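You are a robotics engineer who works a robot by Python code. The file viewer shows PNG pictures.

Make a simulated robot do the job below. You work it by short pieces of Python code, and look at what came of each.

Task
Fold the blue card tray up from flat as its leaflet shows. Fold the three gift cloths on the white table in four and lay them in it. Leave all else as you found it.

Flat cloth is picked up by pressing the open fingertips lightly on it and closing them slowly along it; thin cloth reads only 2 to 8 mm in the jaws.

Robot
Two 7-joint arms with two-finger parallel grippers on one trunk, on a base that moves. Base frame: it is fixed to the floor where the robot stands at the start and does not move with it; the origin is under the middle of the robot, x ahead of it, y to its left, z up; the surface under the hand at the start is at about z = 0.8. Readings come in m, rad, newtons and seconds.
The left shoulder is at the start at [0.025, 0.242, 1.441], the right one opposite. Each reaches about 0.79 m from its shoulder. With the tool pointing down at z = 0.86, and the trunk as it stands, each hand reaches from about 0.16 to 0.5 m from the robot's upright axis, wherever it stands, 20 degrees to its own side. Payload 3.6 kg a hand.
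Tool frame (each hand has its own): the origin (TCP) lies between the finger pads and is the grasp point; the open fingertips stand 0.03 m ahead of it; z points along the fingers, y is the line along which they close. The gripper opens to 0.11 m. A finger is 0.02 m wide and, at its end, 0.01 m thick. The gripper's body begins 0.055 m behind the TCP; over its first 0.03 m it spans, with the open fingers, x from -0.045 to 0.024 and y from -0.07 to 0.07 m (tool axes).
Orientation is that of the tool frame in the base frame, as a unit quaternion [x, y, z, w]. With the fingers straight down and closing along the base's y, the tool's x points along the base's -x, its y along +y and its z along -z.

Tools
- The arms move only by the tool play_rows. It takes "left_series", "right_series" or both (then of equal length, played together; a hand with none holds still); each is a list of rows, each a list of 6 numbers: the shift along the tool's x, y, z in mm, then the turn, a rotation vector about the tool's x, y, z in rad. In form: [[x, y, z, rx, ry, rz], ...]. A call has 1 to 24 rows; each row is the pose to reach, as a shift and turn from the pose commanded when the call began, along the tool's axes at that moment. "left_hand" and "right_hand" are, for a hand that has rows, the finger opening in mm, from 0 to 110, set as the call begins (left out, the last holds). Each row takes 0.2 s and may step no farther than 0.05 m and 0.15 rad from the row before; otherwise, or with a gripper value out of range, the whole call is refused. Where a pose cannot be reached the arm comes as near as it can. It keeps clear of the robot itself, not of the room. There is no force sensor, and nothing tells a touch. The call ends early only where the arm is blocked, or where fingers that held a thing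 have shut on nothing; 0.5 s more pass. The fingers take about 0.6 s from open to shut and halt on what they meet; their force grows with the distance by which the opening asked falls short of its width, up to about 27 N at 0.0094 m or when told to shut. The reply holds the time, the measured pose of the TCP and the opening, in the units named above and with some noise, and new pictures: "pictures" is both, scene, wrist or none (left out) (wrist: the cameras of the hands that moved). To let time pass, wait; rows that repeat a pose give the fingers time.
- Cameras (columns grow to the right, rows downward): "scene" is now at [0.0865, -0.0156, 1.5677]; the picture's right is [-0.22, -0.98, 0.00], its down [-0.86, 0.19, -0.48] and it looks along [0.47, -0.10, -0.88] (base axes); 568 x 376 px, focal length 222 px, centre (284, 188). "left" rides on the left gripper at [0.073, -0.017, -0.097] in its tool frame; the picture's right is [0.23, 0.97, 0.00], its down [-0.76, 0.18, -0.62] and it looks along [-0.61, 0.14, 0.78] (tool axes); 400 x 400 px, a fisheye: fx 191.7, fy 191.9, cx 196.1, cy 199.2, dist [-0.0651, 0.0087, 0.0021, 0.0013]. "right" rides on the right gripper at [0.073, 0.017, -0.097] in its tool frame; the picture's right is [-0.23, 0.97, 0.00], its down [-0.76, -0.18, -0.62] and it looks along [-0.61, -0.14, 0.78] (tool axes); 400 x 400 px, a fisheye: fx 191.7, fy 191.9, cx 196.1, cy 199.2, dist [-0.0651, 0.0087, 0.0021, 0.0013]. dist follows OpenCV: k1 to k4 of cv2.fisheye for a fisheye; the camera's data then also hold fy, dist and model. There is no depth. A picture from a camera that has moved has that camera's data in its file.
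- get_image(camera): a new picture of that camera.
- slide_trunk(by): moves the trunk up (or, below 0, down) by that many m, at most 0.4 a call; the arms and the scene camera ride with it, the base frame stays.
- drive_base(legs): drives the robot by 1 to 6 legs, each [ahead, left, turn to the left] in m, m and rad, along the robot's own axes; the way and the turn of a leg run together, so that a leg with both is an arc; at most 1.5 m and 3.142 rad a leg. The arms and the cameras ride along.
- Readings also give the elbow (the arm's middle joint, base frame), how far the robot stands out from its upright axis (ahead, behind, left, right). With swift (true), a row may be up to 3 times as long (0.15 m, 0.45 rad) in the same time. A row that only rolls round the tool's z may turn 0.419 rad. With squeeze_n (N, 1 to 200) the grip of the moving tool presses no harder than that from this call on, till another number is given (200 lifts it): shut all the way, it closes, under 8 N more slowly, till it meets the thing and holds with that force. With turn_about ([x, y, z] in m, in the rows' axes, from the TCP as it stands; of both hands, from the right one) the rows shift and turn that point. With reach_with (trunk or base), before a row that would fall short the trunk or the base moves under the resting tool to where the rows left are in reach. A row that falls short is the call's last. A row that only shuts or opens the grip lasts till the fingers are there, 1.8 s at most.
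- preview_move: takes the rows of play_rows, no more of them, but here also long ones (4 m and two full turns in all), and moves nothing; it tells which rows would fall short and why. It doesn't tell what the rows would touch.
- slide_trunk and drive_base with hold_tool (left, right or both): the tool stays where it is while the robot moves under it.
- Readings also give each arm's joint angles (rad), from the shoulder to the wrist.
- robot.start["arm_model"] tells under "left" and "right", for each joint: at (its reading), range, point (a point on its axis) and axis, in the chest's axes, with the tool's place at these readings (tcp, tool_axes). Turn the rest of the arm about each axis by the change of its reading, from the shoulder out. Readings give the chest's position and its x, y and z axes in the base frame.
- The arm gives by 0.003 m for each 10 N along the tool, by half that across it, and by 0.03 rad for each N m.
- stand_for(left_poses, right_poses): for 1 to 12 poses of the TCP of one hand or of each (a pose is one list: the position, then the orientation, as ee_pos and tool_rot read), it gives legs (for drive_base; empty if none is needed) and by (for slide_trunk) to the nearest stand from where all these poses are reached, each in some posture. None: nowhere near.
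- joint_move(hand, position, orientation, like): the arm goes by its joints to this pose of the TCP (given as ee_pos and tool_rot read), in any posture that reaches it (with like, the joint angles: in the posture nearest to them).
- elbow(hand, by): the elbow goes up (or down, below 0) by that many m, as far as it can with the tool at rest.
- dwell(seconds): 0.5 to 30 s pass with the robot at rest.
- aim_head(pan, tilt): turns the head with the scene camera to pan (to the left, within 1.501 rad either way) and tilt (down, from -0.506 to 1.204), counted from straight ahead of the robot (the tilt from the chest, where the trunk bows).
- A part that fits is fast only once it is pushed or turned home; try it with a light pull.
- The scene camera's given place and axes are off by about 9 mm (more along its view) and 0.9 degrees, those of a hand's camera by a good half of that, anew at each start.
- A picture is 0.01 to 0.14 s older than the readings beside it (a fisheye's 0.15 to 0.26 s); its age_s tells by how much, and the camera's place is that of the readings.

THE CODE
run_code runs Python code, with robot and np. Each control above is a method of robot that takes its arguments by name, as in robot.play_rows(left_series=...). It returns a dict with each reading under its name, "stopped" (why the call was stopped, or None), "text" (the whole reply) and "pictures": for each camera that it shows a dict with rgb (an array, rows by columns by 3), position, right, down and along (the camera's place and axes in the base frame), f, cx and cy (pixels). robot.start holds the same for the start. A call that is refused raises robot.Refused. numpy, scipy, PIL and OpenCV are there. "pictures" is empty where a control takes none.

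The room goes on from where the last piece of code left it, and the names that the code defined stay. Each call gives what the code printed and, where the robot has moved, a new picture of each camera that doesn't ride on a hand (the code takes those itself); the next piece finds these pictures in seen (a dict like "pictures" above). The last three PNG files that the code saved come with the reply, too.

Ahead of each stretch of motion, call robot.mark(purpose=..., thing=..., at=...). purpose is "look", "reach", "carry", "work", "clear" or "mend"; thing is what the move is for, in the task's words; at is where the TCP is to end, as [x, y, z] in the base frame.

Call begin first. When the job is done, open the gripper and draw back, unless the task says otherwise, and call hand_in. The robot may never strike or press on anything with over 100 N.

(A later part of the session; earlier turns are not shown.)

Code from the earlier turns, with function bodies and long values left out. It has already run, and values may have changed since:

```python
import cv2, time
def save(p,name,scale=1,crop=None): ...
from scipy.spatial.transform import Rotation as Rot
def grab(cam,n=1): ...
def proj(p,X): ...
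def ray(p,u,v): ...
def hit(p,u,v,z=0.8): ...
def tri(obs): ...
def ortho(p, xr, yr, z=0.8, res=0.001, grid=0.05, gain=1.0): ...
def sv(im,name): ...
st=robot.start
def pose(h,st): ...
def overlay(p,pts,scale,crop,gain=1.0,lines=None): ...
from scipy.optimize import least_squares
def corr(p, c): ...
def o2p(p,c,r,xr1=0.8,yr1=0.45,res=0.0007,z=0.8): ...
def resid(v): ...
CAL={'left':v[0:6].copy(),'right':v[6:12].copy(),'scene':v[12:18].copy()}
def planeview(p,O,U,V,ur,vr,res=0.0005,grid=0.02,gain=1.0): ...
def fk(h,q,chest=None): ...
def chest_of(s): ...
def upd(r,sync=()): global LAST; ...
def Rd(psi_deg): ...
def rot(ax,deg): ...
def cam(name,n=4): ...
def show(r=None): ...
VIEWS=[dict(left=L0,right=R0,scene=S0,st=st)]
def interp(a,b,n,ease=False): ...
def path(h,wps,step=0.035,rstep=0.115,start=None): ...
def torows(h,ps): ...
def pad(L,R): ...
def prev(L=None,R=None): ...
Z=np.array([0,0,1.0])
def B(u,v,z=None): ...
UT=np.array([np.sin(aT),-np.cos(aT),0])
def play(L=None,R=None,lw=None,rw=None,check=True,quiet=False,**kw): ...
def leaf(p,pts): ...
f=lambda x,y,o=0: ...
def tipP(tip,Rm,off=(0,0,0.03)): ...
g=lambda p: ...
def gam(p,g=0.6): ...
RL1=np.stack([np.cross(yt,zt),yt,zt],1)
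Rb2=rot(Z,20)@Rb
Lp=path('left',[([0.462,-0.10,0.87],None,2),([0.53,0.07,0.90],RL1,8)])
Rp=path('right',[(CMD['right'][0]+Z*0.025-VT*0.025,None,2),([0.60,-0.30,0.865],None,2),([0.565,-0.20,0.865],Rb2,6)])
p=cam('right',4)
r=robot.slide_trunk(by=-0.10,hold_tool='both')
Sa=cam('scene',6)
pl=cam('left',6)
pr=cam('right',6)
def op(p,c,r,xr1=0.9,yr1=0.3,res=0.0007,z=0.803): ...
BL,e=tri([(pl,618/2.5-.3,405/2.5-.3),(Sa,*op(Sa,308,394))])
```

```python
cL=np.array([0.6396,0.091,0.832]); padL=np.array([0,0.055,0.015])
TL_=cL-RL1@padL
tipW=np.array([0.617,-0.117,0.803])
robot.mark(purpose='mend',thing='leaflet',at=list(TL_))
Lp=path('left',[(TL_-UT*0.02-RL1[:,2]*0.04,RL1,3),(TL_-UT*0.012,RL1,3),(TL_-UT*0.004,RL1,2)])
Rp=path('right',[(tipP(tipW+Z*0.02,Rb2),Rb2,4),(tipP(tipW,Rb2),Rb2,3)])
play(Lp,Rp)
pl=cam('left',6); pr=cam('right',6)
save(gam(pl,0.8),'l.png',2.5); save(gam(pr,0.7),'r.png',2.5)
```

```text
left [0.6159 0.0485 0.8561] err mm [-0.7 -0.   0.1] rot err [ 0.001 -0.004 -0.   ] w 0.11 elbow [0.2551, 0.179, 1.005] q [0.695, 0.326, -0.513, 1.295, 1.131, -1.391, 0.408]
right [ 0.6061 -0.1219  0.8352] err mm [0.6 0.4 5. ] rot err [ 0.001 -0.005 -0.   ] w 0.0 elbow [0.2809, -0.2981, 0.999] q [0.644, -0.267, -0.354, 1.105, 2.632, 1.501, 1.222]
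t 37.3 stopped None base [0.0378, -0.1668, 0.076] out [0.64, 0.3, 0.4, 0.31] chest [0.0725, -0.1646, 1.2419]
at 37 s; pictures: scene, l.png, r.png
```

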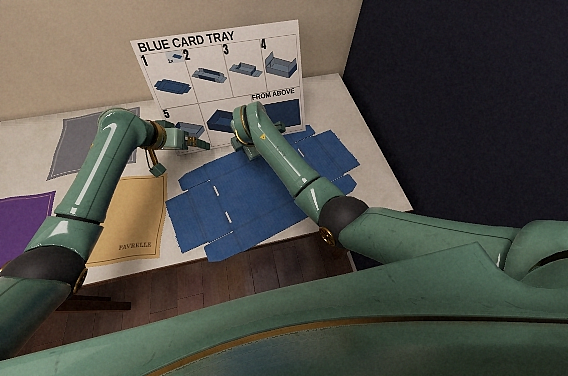

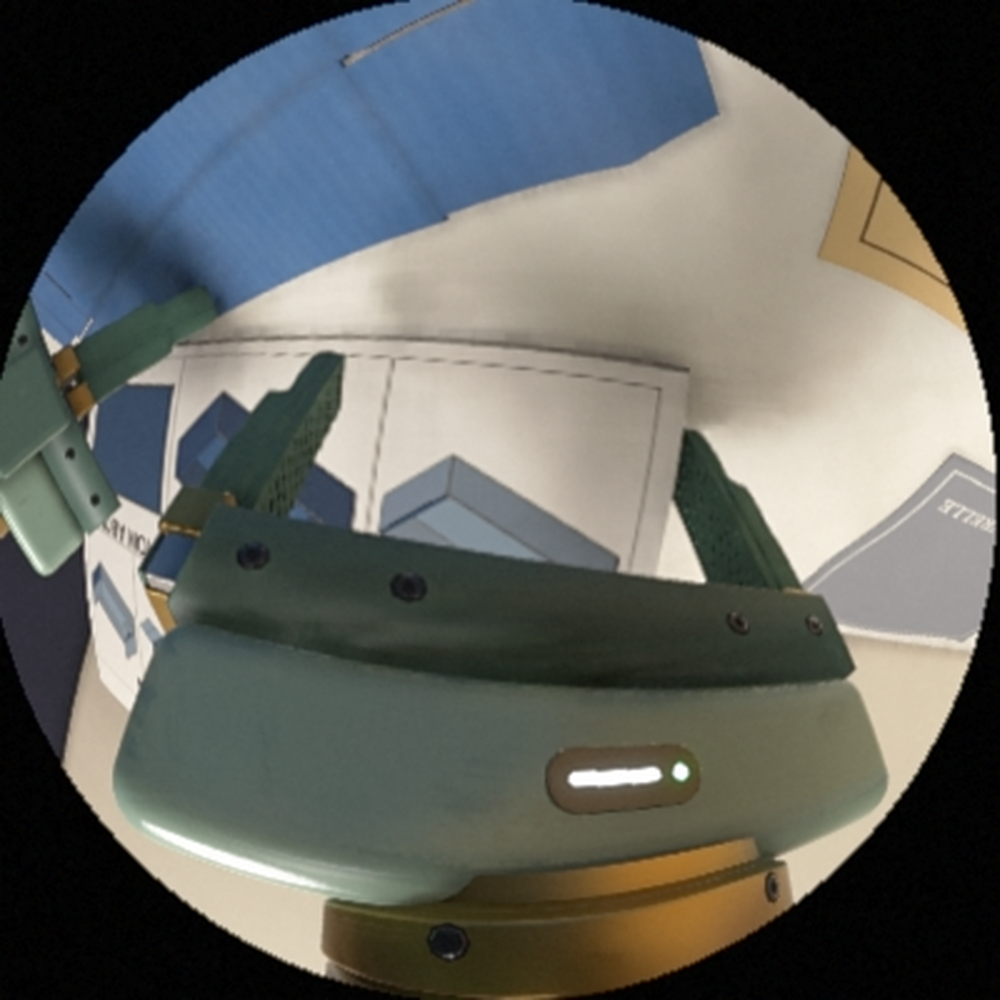

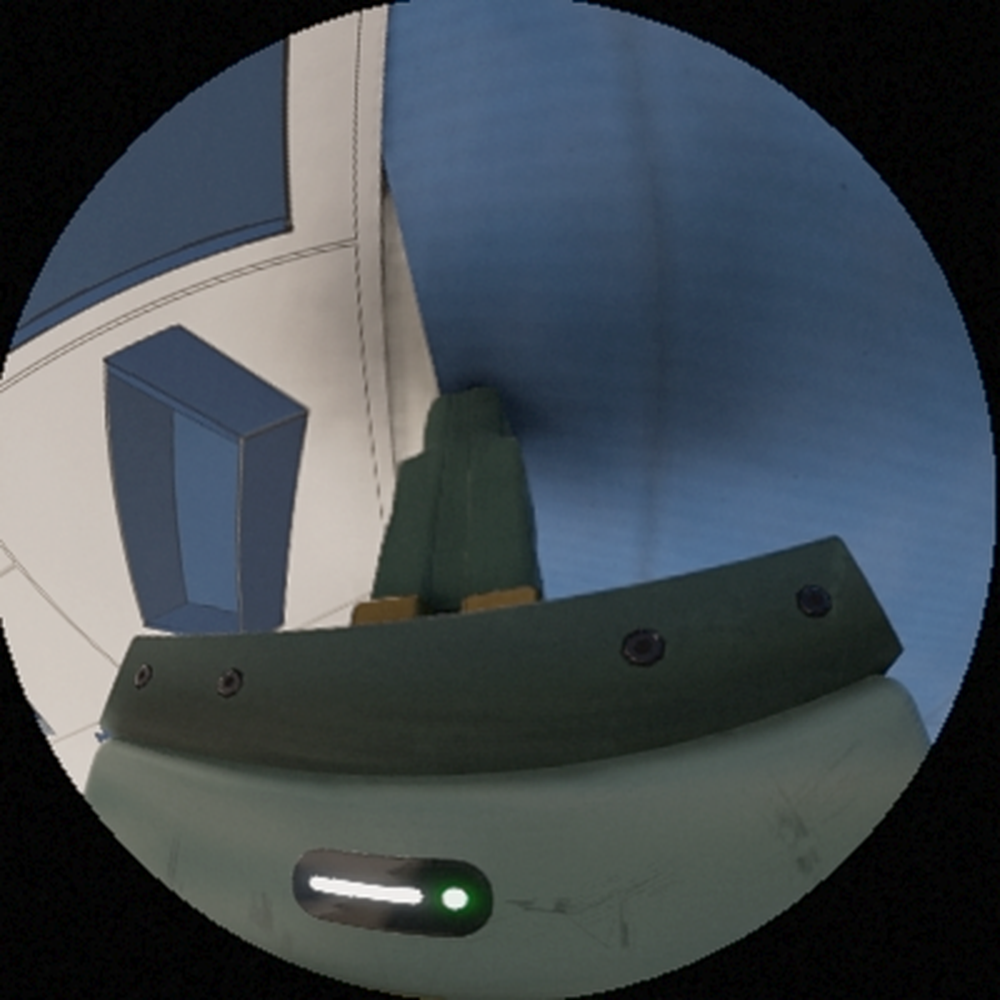

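```python
Lp=path('left',[(TL_+UT*0.007,RL1,3),(TL_+UT*0.009+Z*0.020,RL1,5)])
Rp=path('right',[(tipP(tipW-Z*0.003,Rb2),Rb2,1)])
play(Lp,Rp)
pl=cam('left',4); pr=cam('right',4)
save(gam(pl,0.8),'l.png',2.5); save(gam(pr,0.7),'r.png',2.5)
```

```text
left [0.6156 0.0433 0.8712] err mm [-2.1  7.8 -4.8] rot err [0.014 0.005 0.012] w 0.1101 elbow [0.259, 0.178, 1.0081] q [0.71, 0.323, -0.52, 1.337, 1.129, -1.457, 0.485]
right [ 0.6059 -0.1233  0.8378] err mm [ 0.4 -1.  10.6] rot err [-0.008 -0.009 -0.003] w 0.0 elbow [0.2798, -0.2989, 0.9981] q [0.642, -0.265, -0.358, 1.117, 2.621, 1.515, 1.222]
t 39.3 stopped None base [0.0378, -0.1668, 0.076] out [0.64, 0.3, 0.4, 0.31] chest [0.0718, -0.1634, 1.2417]
at 39 s; pictures: scene, l.png, r.png
```

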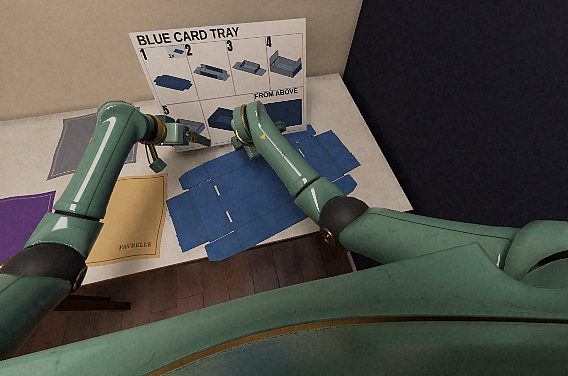

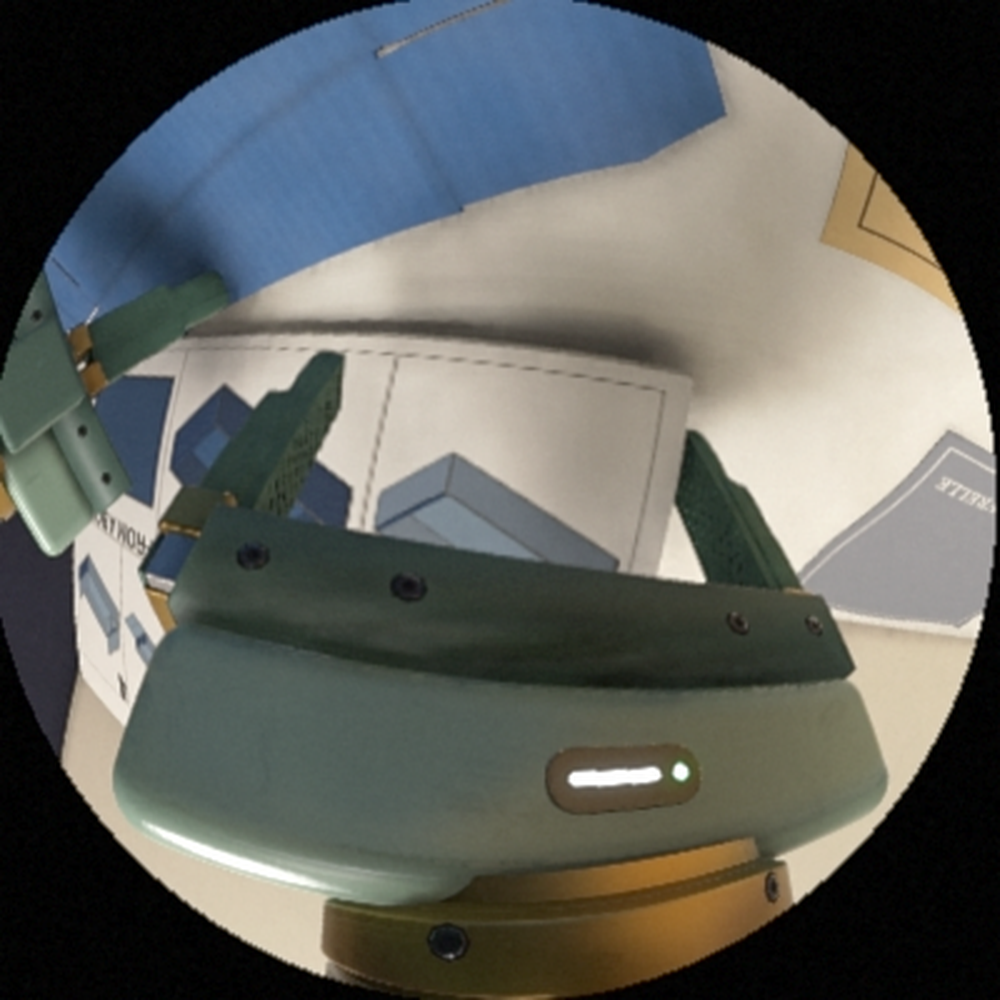

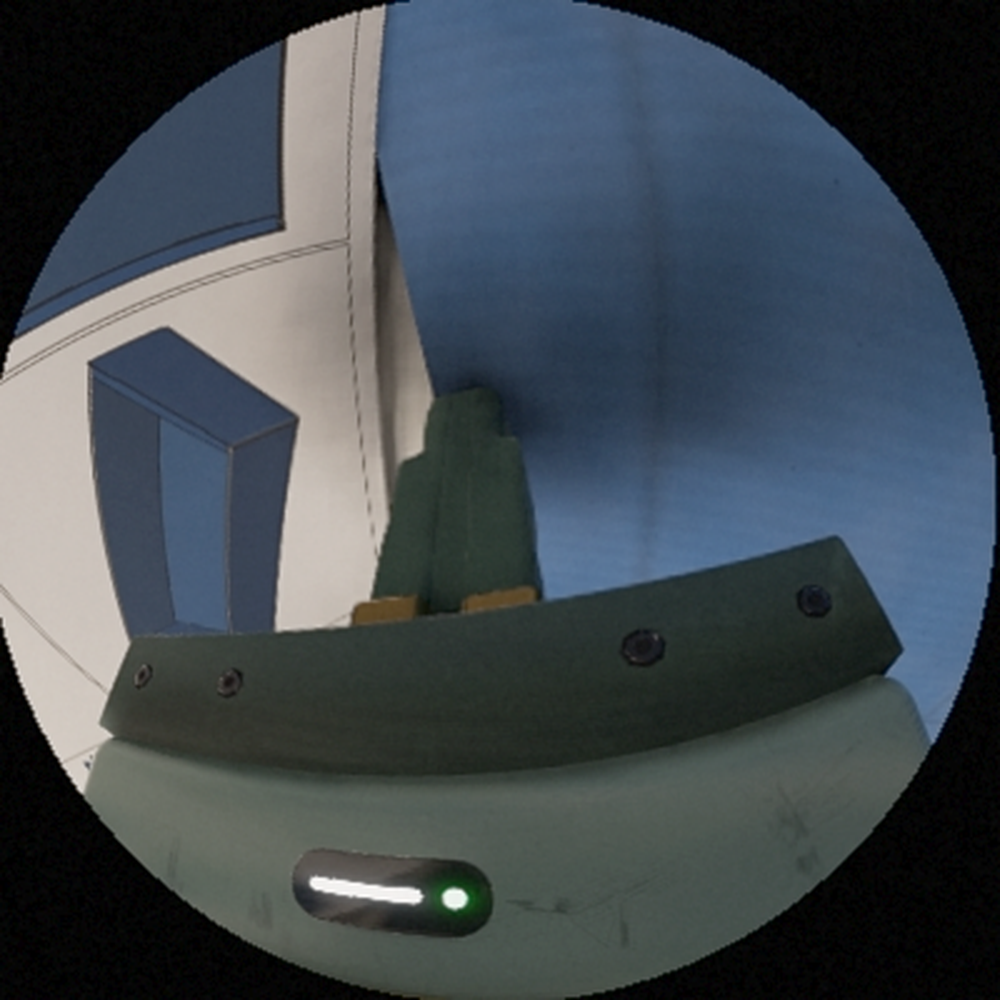

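```python
pr=cam('right',8); pl=cam('left',8); Sa=cam('scene',6)
save(gam(pr,0.5),'a.png',8,(110,0,220,140))
save(gam(pl,0.6),'b.png',9,(0,90,120,190))
save(gam(Sa,0.7),'c.png',8,(230,80,370,190))
```

```text
at 39 s; pictures: a.png, b.png, c.png
```

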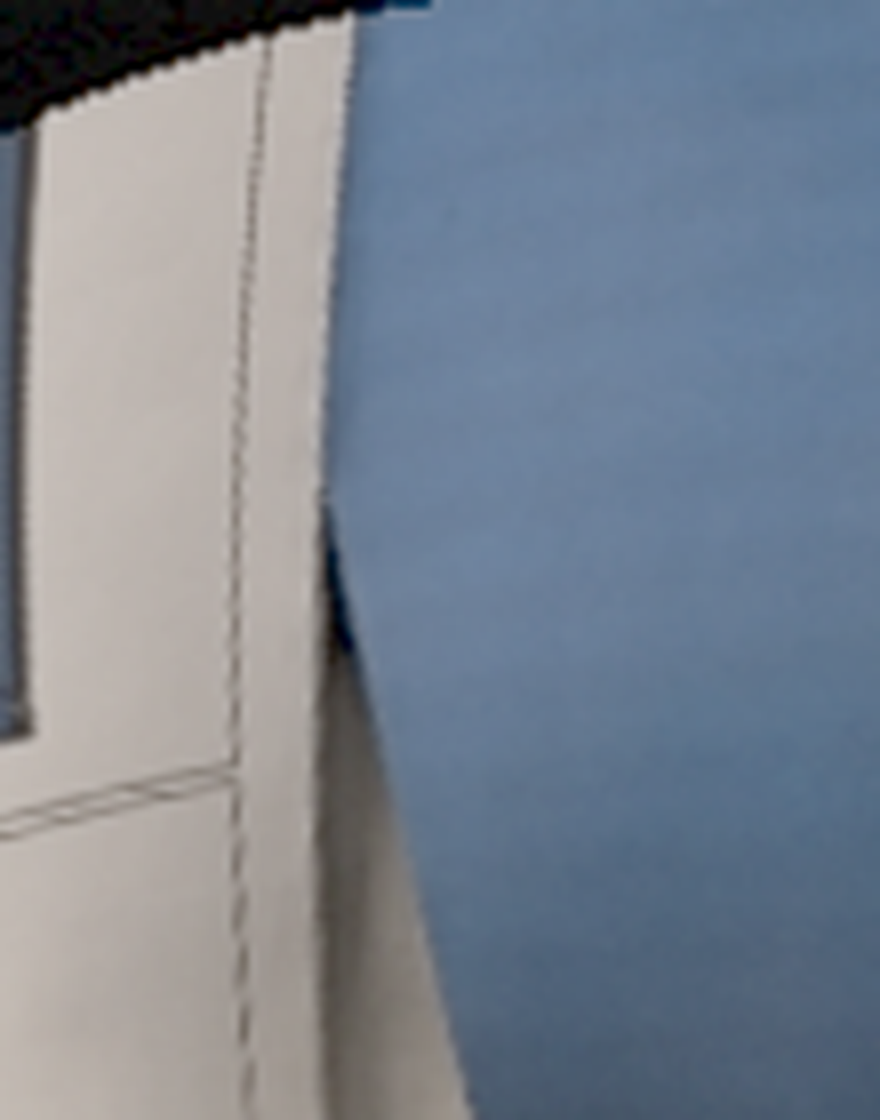

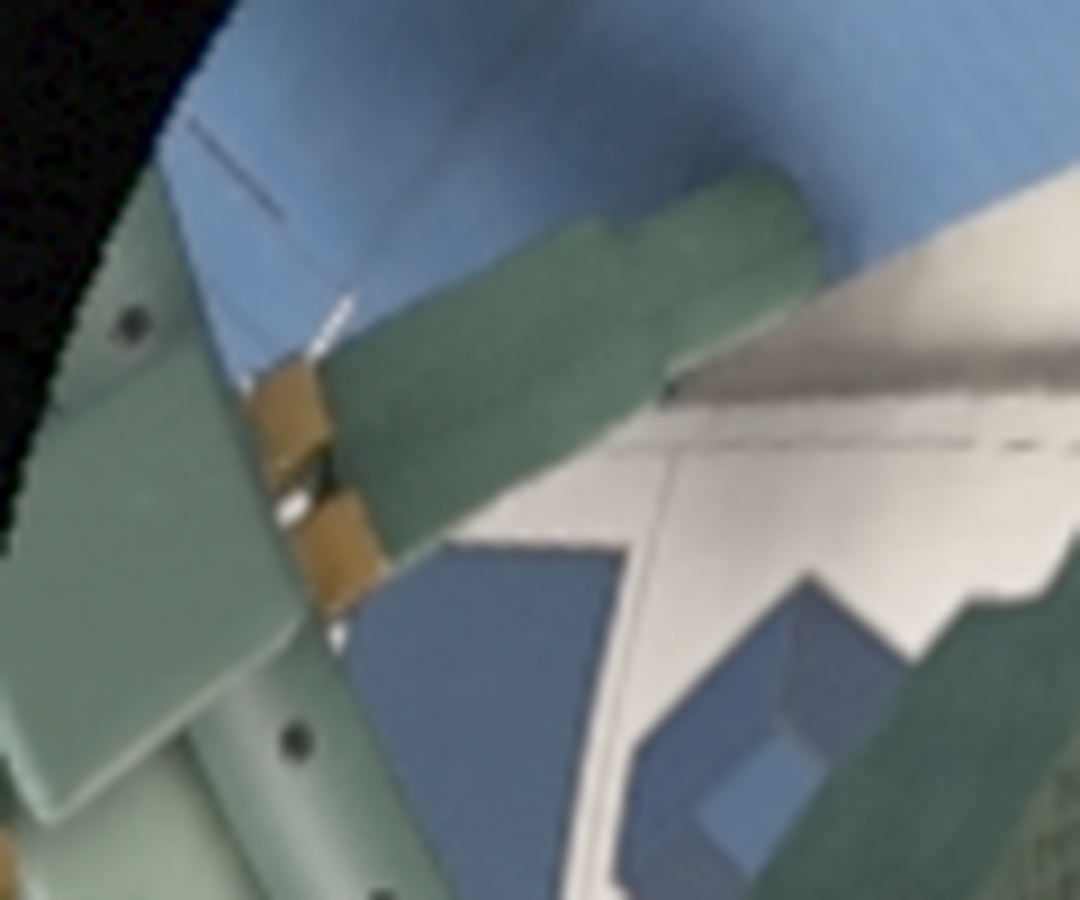

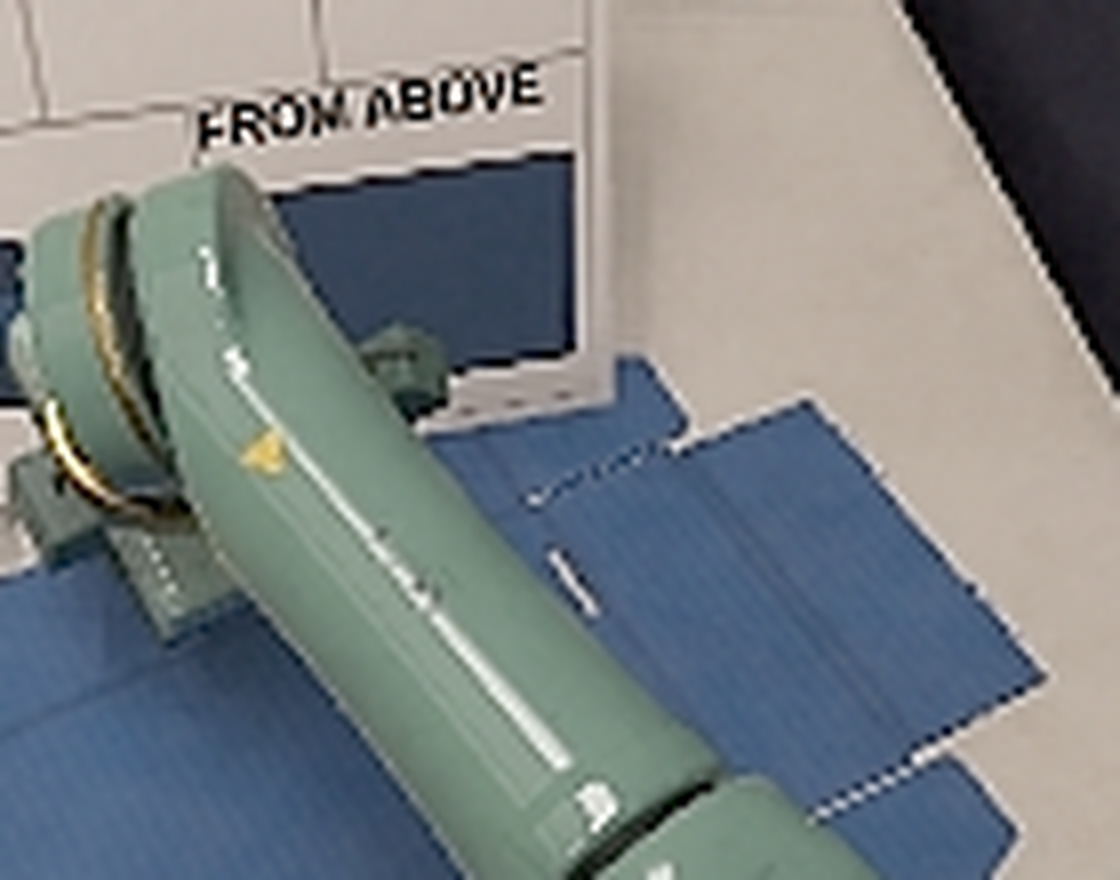

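```python
Lp=path('left',[(TL_+UT*0.012+Z*0.032,RL1,6)])
Rp=path('right',[(tipP(tipW-Z*0.008,Rb2),Rb2,3)])
play(Lp,Rp)
pl=cam('left',4); pr=cam('right',4)
save(gam(pl,0.8),'l.png',2.5); save(gam(pr,0.7),'r.png',2.5)
```

```text
left [0.6157 0.0427 0.8815] err mm [-2.2 10.1 -6.5] rot err [0.016 0.006 0.013] w 0.1101 elbow [0.2621, 0.1788, 1.01] q [0.723, 0.325, -0.522, 1.356, 1.141, -1.492, 0.517]
right [ 0.6055 -0.1238  0.8395] err mm [ 0.  -1.5 17.3] rot err [-0.008 -0.018 -0.005] w 0.0 elbow [0.283, -0.3049, 0.997] q [0.648, -0.241, -0.398, 1.127, 2.646, 1.515, 1.25]
t 40.8 stopped None base [0.0378, -0.1667, 0.078] out [0.64, 0.3, 0.4, 0.3] chest [0.0708, -0.1632, 1.2417]
at 41 s; pictures: scene, l.png, r.png
```

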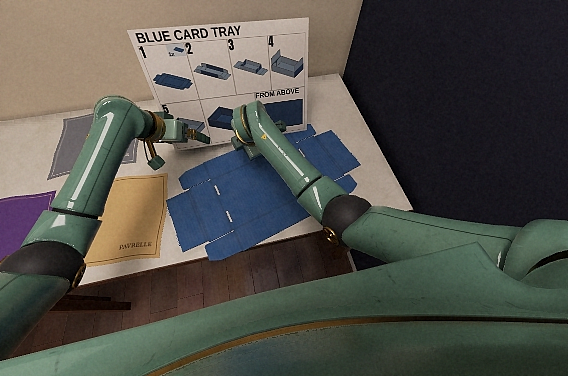

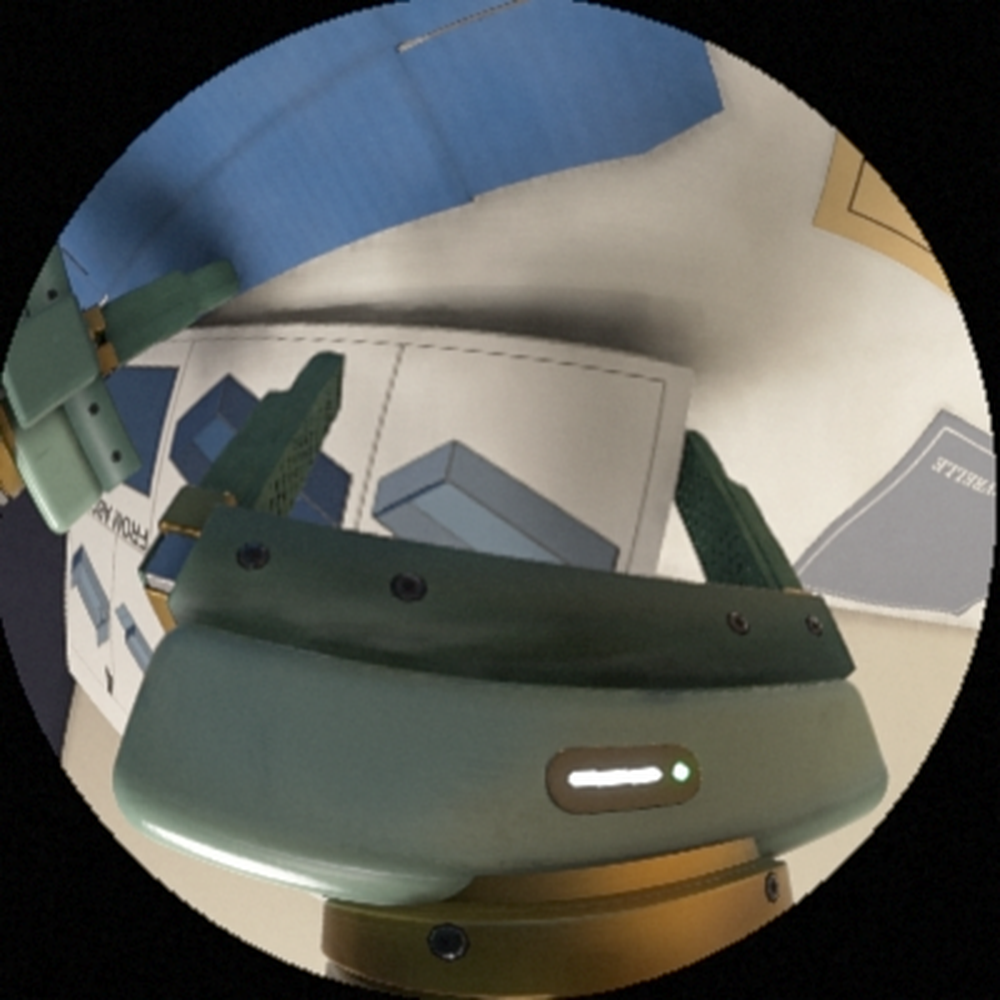

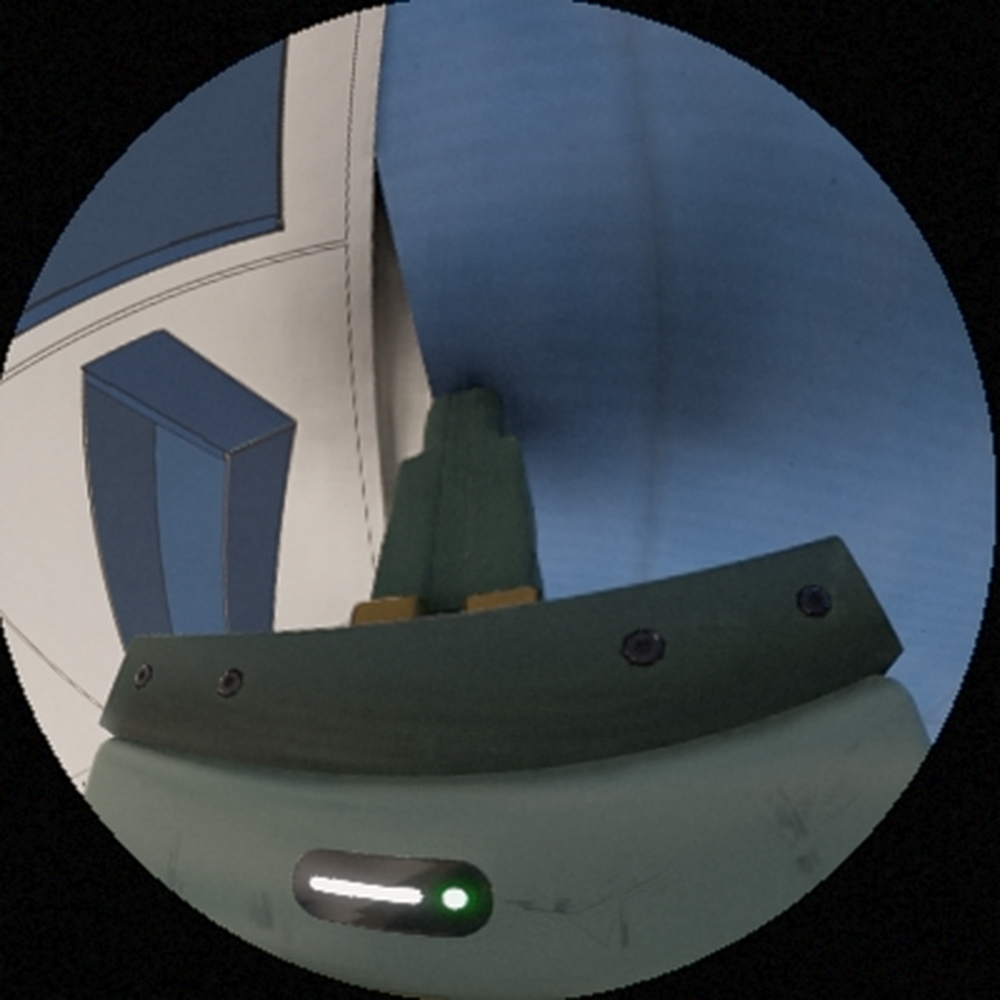

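```python
Sref=corr(VIEWS[3]['scene'],CAL['scene'])   # leaflet in its first place
Snow=cam('scene',8)
LO=np.array([0.6683,-0.3153,0.8025]); la=np.radians(3.8); LU=np.array([np.sin(la),-np.cos(la),0]); LV=np.array([np.cos(la),np.sin(la),0])
LE=np.sin(np.radians(28.8))*LV+np.cos(np.radians(28.8))*Z; LN=np.cross(LU,LE)
tex=planeview(Sref,LO,LU,LE,(-0.43,0.02),(0.0,0.31),res=0.001,grid=0)
def leafpose(p,x0,mask):
    g=cv2.GaussianBlur(cv2.cvtColor(p['rgb'],cv2.COLOR_RGB2GRAY).astype(np.float32),(0,0),1.0)
    t=cv2.GaussianBlur(cv2.cvtColor(tex,cv2.COLOR_RGB2GRAY).astype(np.float32),(0,0),2.2)
    rr,cc=np.nonzero(mask); rr=rr[::7]; cc=cc[::7]
    X=(-0.43+cc*0.001)[:,None]*LU+(0.31-rr*0.001)[:,None]*LE; tv=t[rr,cc]
    from scipy.ndimage import map_coordinates
    def res(x):
        Rm=Rot.from_rotvec(x[3]*LU+x[4]*LV+x[5]*Z).as_matrix()
        uv=proj(p,LO+x[:3]+X@Rm.T); v=map_coordinates(g,[uv[:,1],uv[:,0]],order=1,mode='nearest')
        return v*x[6]+x[7]-tv
    s=least_squares(res,np.r_[x0,1,0],x_scale=[.001]*3+[.005]*3+[.1,10],diff_step=None,loss='soft_l1',f_scale=10)
    return s.x,np.sqrt(np.mean(s.fun**2))
mask=np.zeros(tex.shape[:2],bool); mask[8:190,15:435]=True
for x0 in ([0,0,0,.1,.03,.04],[0.003,-0.005,0.004,.12,.04,.05],[0.003,-0.005,0.004,.08,.05,.05]):
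    x,e=leafpose(Snow,x0,mask); print(x[:3]*1000,np.degrees(x[3:6]),e)
sv(tex,'a.png'); save(Snow,'b.png',4,(100,0,400,270))
```

```text
[  1.0528 -11.0074   2.1346] [6.8623 2.7176 2.529 ] 8.703244885361288
[  1.9732 -10.8837   1.7309] [7.1123 2.7347 2.5347] 8.699846040428078
[  0.2324 -11.1019   2.4736] [6.5979 2.7221 2.5566] 8.718579442220513
at 41 s; pictures: a.png, b.png
```

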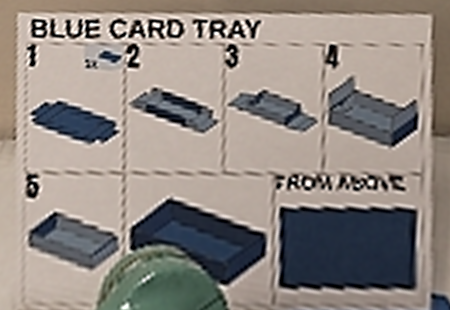

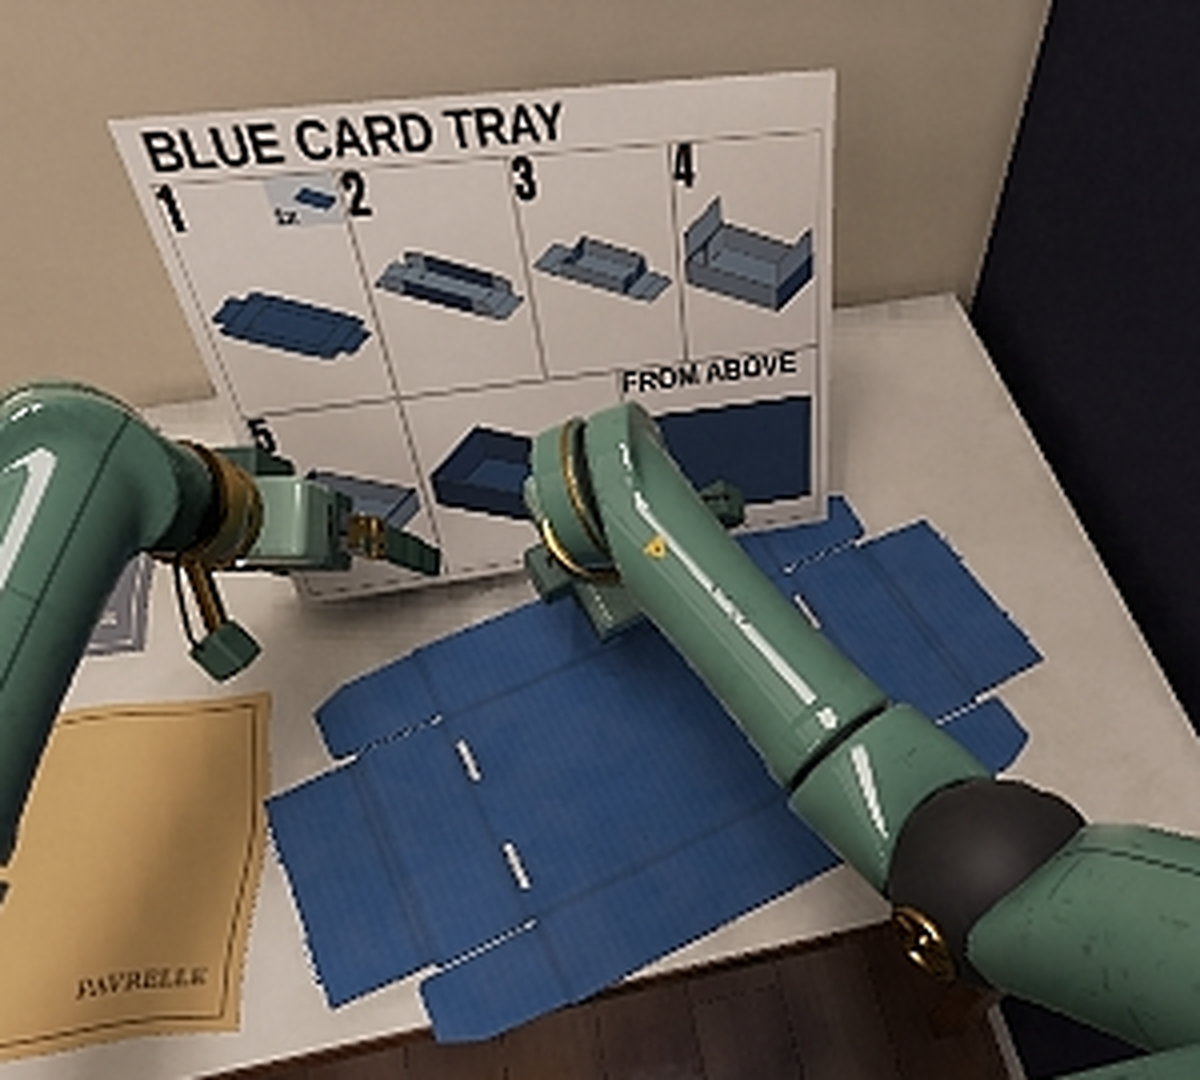

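```python
from scipy.optimize import minimize
# leaflet front edge in blank coords (mm): through (70,147) and (198,116)
fe=lambda u:147-(u-70)*31/128
wallP=[(70,147),(144,fe(144))]; wallF=wallP+[(144,147)]
earP=[(145,fe(145)),(198,116)]; earF=earP+[(204,141),(145,145)]
def solve(load,pt,cf,cp,rho,x0):
    def S(x,u,v,ear): return x[0]+x[1]*(u-144)/75+x[2]*(v-135)/20+(x[3]*(u-144)/55 if ear else 0)
    def E(x):
        e=0
        for Pp,Ff,k,ear in((wallP,wallF,1,False),(earP,earF,rho,True)):
            e+=sum(0.5*k*max(0,cp+S(x,u,v,ear))**2 for u,v in Pp)+sum(0.5*k*max(0,cf-S(x,u,v,ear))**2 for u,v in Ff)
        return e+load*S(x,*pt,False)+1e-4*x@x
    x=minimize(E,x0,method='BFGS').x
    sw=[S(x,u,v,False) for u,v in wallF]; se=[S(x,u,v,True) for u,v in earF]
    return x,min(sw)+max(sw),min(se)+max(se)
for cf,cp,rho in((1.5,1.5,0.3),(1.5,1.5,0.7),(2,1,0.3),(1.5,0.8,0.3)):
    print('cf,cp,rho',cf,cp,rho)
    for name,pt in(('now',(-290,280)),('hook',(-210,220)),('push u=-135',(-135,143)),('push u=-60',(-60,143)),('push u=20',(20,143)),('pitch',(130,300))):
        x=np.zeros(4); out=[]
        for load in np.arange(0.02,4,0.02):
            x,fw_,fe_=solve(load,pt,cf,cp,rho,x)
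            if fw_<0: break
        print('  ',name,'flip load %.2f'%load,'roll %.1f pitch %.1f'%(np.degrees(x[1]/75),np.degrees(x[2]/20)),'ear margin %.1f'%fe_)
```

```text
cf,cp,rho 1.5 1.5 0.3
   now flip load 0.38 roll 1.7 pitch 0.4 ear margin 1.5
   hook flip load 0.66 roll 2.5 pitch 2.0 ear margin 1.7
   push u=-135 flip load 3.98 roll 19369.7 pitch 79945.8 ear margin 36910.2
   push u=-60 flip load 3.98 roll 12811.6 pitch 52877.1 ear margin 24412.9
   push u=20 flip load 3.98 roll 5816.6 pitch 24004.6 ear margin 11082.8
   pitch flip load 0.48 roll -0.8 pitch -6.9 ear margin 0.3
cf,cp,rho 1.5 1.5 0.7
   now flip load 0.42 roll 1.9 pitch 1.5 ear margin 1.5
   hook flip load 0.66 roll 2.5 pitch 2.8 ear margin 1.6
   push u=-135 flip load 3.98 roll 19362.5 pitch 79917.7 ear margin 36897.4
   push u=-60 flip load 3.98 roll 12811.9 pitch 52879.1 ear margin 24413.9
   push u=20 flip load 3.98 roll 5817.2 pitch 24007.1 ear margin 11083.9
   pitch flip load 0.72 roll -0.7 pitch -6.2 ear margin 0.3
cf,cp,rho 2 1 0.3
   now flip load 0.82 roll 3.1 pitch -5.0 ear margin 2.2
   hook flip load 0.90 roll 3.6 pitch 1.5 ear margin 3.0
   push u=-135 flip load 3.98 roll 19368.4 pitch 79940.4 ear margin 36908.7
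   push u=-60 flip load 3.98 roll 12809.6 pitch 52868.7 ear margin 24410.0
   push u=20 flip load 3.98 roll 5816.6 pitch 24004.7 ear margin 11083.8
   pitch flip load 1.06 roll -3.2 pitch -23.7 ear margin 1.7
cf,cp,rho 1.5 0.8 0.3
   now flip load 0.58 roll 2.2 pitch -3.1 ear margin 1.7
   hook flip load 0.68 roll 2.7 pitch 1.2 ear margin 2.2
   push u=-135 flip load 3.98 roll 19377.0 pitch 79973.4 ear margin 36923.7
   push u=-60 flip load 3.98 roll 12811.3 pitch 52874.7 ear margin 24412.5
   push u=20 flip load 3.98 roll 5816.8 pitch 24004.3 ear margin 11083.3
   pitch flip load 0.74 roll -2.1 pitch -15.9 ear margin 1.2
at 41 s; pictures: none, as the robot has not moved
```

```python
Lp=path('left',[(TL_+UT*0.0145+Z*0.032,RL1,4)])
Rp=path('right',[(tipP(tipW-Z*0.0135,Rb2),Rb2,5)])
play(Lp,Rp)
pl=cam('left',4); pr=cam('right',4); Snow=cam('scene',6)
x,e=leafpose(Snow,[0.001,-0.011,0.002,.12,.047,.044],mask); print(x[:3]*1000,np.degrees(x[3:6]),e)
save(gam(pl,0.8),'l.png',2.5); save(gam(pr,0.7),'r.png',2.5)
```

```text
extra {'stopped in row 5 (right hand)': 'the arm was blocked; the commanded pose is now the measured one'}
!! stopped in row 5 (right hand): the arm was blocked; the commanded pose is now the measured one
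left [0.6179 0.0408 0.881 ] err mm [-0.2 10.7 -7. ] rot err [0.023 0.004 0.015] w 0.11 elbow [0.2621, 0.1788, 1.01] q [0.724, 0.325, -0.527, 1.361, 1.133, -1.492, 0.525]
right [ 0.6077 -0.1252  0.8373] err mm [ 2.2 -2.9 20.6] rot err [-0.012 -0.02  -0.006] w 0.0 elbow [0.282, -0.304, 0.9959] q [0.644, -0.246, -0.391, 1.126, 2.635, 1.508, 1.248]
t 42.4 stopped stopped in row 5 (right hand): the arm was blocked; the commanded pose is now the measured one base [0.038, -0.1669, 0.076] out [0.64, 0.3, 0.4, 0.31] chest [0.0732, -0.1642, 1.241]
Traceback (most recent call last):
  File "code33", line 4, in <module>
    play(Lp,Rp)
    ~~~~^^^^^^^
  File "code14", line 19, in play
    print('!!',r['stopped']); show(); raise RuntimeError('stopped')
                                      ^^^^^^^^^^^^^^^^^^^^^^^^^^^^^
RuntimeError: stopped
at 42 s; pictures: scene
```

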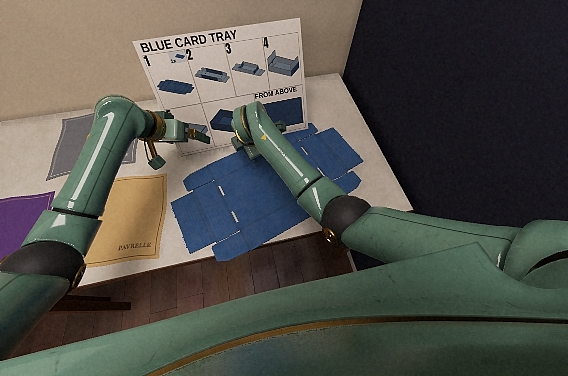

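```python
pl=cam('left',6); pr=cam('right',6); Snow=cam('scene',6)
x,e=leafpose(Snow,[0.001,-0.02,0.0,.0,.0,.044],mask); print(x[:3]*1000,np.degrees(x[3:6]),e)
print(pl['raw']['position'],pr['raw']['position'])
save(gam(pl,0.8),'l.png',2.5); save(gam(pr,0.7),'r.png',2.5); save(Snow,'b.png',4,(100,0,400,270))
```

```text
[  9.5781 -18.2675  -0.9856] [ 0.0321 -0.0346  4.189 ] 10.731552360607388
[0.509  0.0657 0.9326] [ 0.5839 -0.2144  0.9184]
at 42 s; pictures: l.png, r.png, b.png
```

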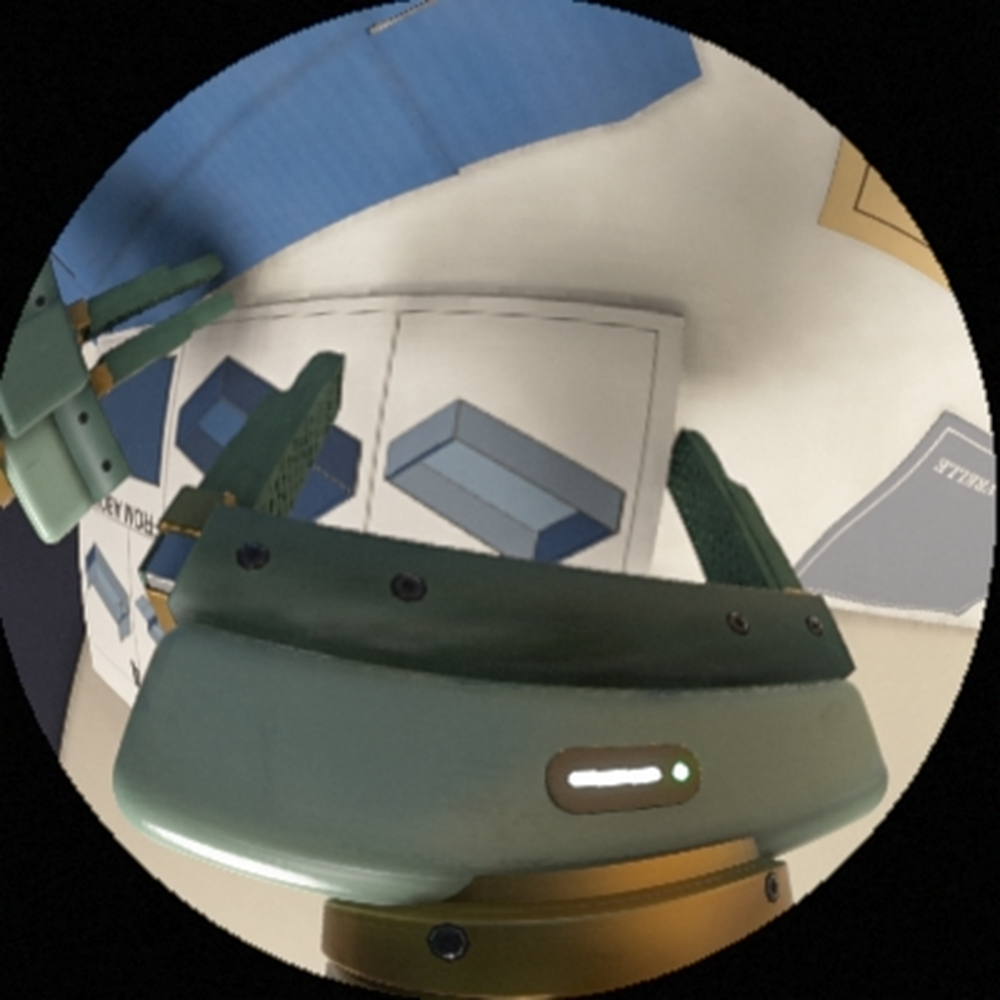

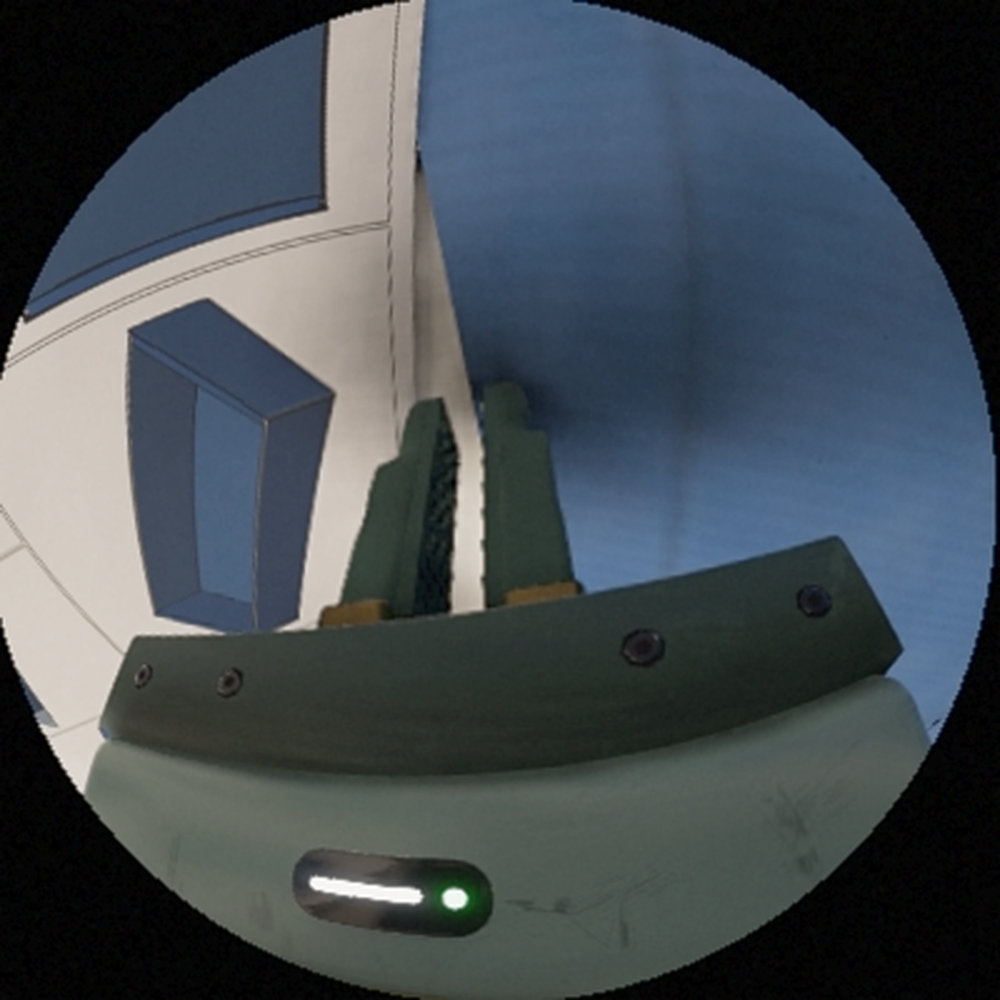

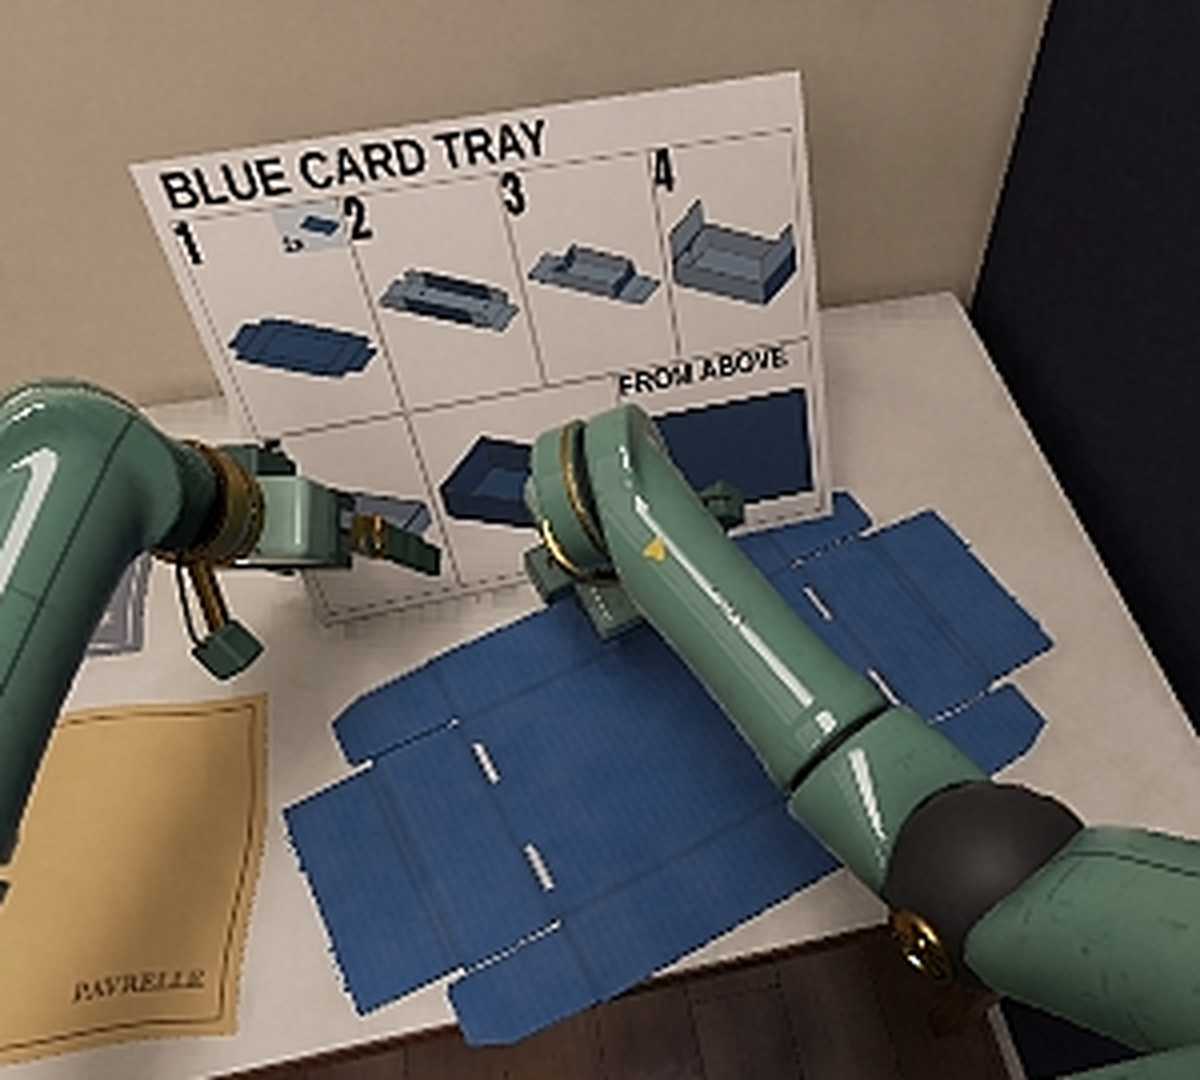

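```python
def clip(poly,o,n):
    out=[]
    for i in range(len(poly)):
        a=np.array(poly[i],float); b=np.array(poly[(i+1)%len(poly)],float); da=(a-o)@n; db=(b-o)@n
        if da>=0: out.append(a)
        if da*db<0: out.append(a+(b-a)*da/(da-db))
    return out
def setup(g):
    g=np.radians(g); J=np.array([144,132.]); t=np.array([np.cos(g),-np.sin(g)]); n=np.array([np.sin(g),np.cos(g)]); C=J+t*56
    res=[]
    for poly in([(-144,87),(144,87),(144,147),(-144,147)],[(145,89),(225,89),(225,143),(145,143)]):
        f=clip(clip(poly,J,n),C,-t); res.append(([p for p in f if abs((p-J)@n)<1e-6],f))
    return res,J,t,n,C
def flip(g,back,left,cf,cp,rho):
    (W,Ea),J,t,n,C=setup(g); pt=C-t*left+n*back
    row=lambda p,ear:np.array([1,(p[0]-144)/75,(p[1]-135)/20,(p[0]-144)/55 if ear else 0])
    x=np.zeros(4); sign=[1,1]; ev=[]
    load=0.01
    while load<3:
        rows=[];c=[];k=[]
        for i,((Pp,Ff),kk) in enumerate(((W,1),(Ea,rho))):
            for p in Pp: rows.append(row(p,i)); c.append(cp); k.append(kk)
            for p in Ff: rows.append(-sign[i]*row(p,i)); c.append(cf); k.append(kk)
        A=np.array(rows); c=np.array(c); k=np.array(k); b=row(pt,0)*load
        x=minimize(lambda x:(0.5*k@np.maximum(0,c+A@x)**2+b@x+1e-4*x@x,A.T@(k*np.maximum(0,c+A@x))+b+2e-4*x),x,jac=True,method='BFGS').x
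        fl=False
        for i,(Pp,Ff) in enumerate((W,Ea)):
            s=[row(p,i)@x for p in Ff]
            if sign[i]>0 and min(s)+max(s)<0: sign[i]=-1; ev.append(('we'[i],round(load*(pt[1]-87)),round(np.degrees(x[1]/75),1))); fl=True
        if sign[0]<0: break
        if not fl: load*=1.06
    return ev
for par in((1.5,1.5,0.4),(2,1,0.4),(1.5,0.8,0.4),(2,2.5,0.4),(1.5,1.5,0.8)):
    print(par)
    for g in(14,25,35,50):
        print('  ',g,[flip(g,b,l,*par) for b,l in((15,420),(50,500),(100,420),(100,200))])
```

```text
(1.5, 1.5, 0.4)
   14 [[('w', 73, np.float64(2.7))], [('w', 66, np.float64(2.1))], [('w', 162, np.float64(1.9))], []]
   25 [[('w', 66, np.float64(5.6))], [('w', 61, np.float64(4.6))], [('w', 64, np.float64(3.5))], [('w', 372, np.float64(2.1))]]
   35 [[('w', 58, np.float64(7.9))], [('w', 59, np.float64(7.2))], [('w', 66, np.float64(5.8))], [('w', 117, np.float64(2.9))]]
   50 [[('w', 58, np.float64(13.7))], [('w', 57, np.float64(12.1))], [('w', 67, np.float64(9.6))], [('w', 207, np.float64(-0.2))]]
(2, 1, 0.4)
   14 [[('w', 104, np.float64(3.8))], [('w', 119, np.float64(3.3))], [('w', 618, np.float64(7.5))], []]
   25 [[('w', 94, np.float64(8.5))], [('w', 92, np.float64(6.7))], [('w', 135, np.float64(6.2))], []]
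   35 [[('w', 88, np.float64(13.0))], [('w', 89, np.float64(11.0))], [('w', 117, np.float64(9.5))], [('w', 374, np.float64(5.0))]]
   50 [[('w', 87, np.float64(23.1))], [('w', 92, np.float64(20.1))], [('w', 121, np.float64(16.2))], [('w', 370, np.float64(-4.5))]]
(1.5, 0.8, 0.4)
   14 [[('w', 78, np.float64(2.8))], [('w', 89, np.float64(2.5))], [('w', 436, np.float64(5.3))], []]
   25 [[('w', 70, np.float64(6.3))], [('w', 69, np.float64(5.0))], [('w', 101, np.float64(4.6))], []]
   35 [[('w', 66, np.float64(9.6))], [('w', 67, np.float64(8.2))], [('w', 88, np.float64(7.1))], [('w', 280, np.float64(3.7))]]
   50 [[('w', 65, np.float64(17.1))], [('w', 68, np.float64(14.9))], [('w', 90, np.float64(12.0))], [('w', 261, np.float64(-2.8))]]
(2, 2.5, 0.4)
   14 [[('w', 82, np.float64(3.5))], [('w', 74, np.float64(2.9))], [('w', 68, np.float64(2.0))], [('w', 74, np.float64(1.2))]]
   25 [[('w', 66, np.float64(6.5))], [('w', 65, np.float64(5.8))], [('w', 67, np.float64(4.6))], [('w', 77, np.float64(2.7))]]
   35 [[('w', 66, np.float64(10.0))], [('w', 59, np.float64(8.5))], [('w', 66, np.float64(7.0))], [('w', 78, np.float64(4.1))]]
   50 [[('w', 61, np.float64(16.7))], [('w', 57, np.float64(14.2))], [('w', 64, np.float64(11.3))], [('w', 86, np.float64(4.5))]]
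(1.5, 1.5, 0.8)
   14 [[('w', 78, np.float64(2.9))], [('w', 70, np.float64(2.3))], [('w', 76, np.float64(1.7))], []]
   25 [[('w', 62, np.float64(5.2))], [('w', 65, np.float64(4.8))], [('w', 71, np.float64(3.9))], [('w', 92, np.float64(2.2))]]
   35 [[('w', 58, np.float64(7.6))], [('w', 56, np.float64(6.8))], [('w', 66, np.float64(5.8))], [('w', 98, np.float64(3.4))]]
   50 [[('w', 55, np.float64(12.8))], [('w', 54, np.float64(11.3))], [('w', 67, np.float64(9.6))], [('w', 138, np.float64(3.2))]]
at 42 s; pictures: none, as the robot has not moved
```

```python
p=corr(VIEWS[3]['right'],CAL['right']); im=gam(p,0.5)
I=cv2.resize(im['rgb'],None,fx=2.5,fy=2.5,interpolation=cv2.INTER_CUBIC)
for z in(0.3,0.5,0.7):
    for dx in(0.1,0.15,0.2,0.25):
        u,v=proj(p,[0.0378+dx,-0.167,z]); cv2.circle(I,(int(u*2.5),int(v*2.5)),3,(255,0,0),-1); cv2.putText(I,'%.2f/%.1f'%(dx,z),(int(u*2.5)-60,int(v*2.5)),0,0.35,(255,255,0),1)
sv(I,'a.png')
```

```text
at 42 s; pictures: a.png
```

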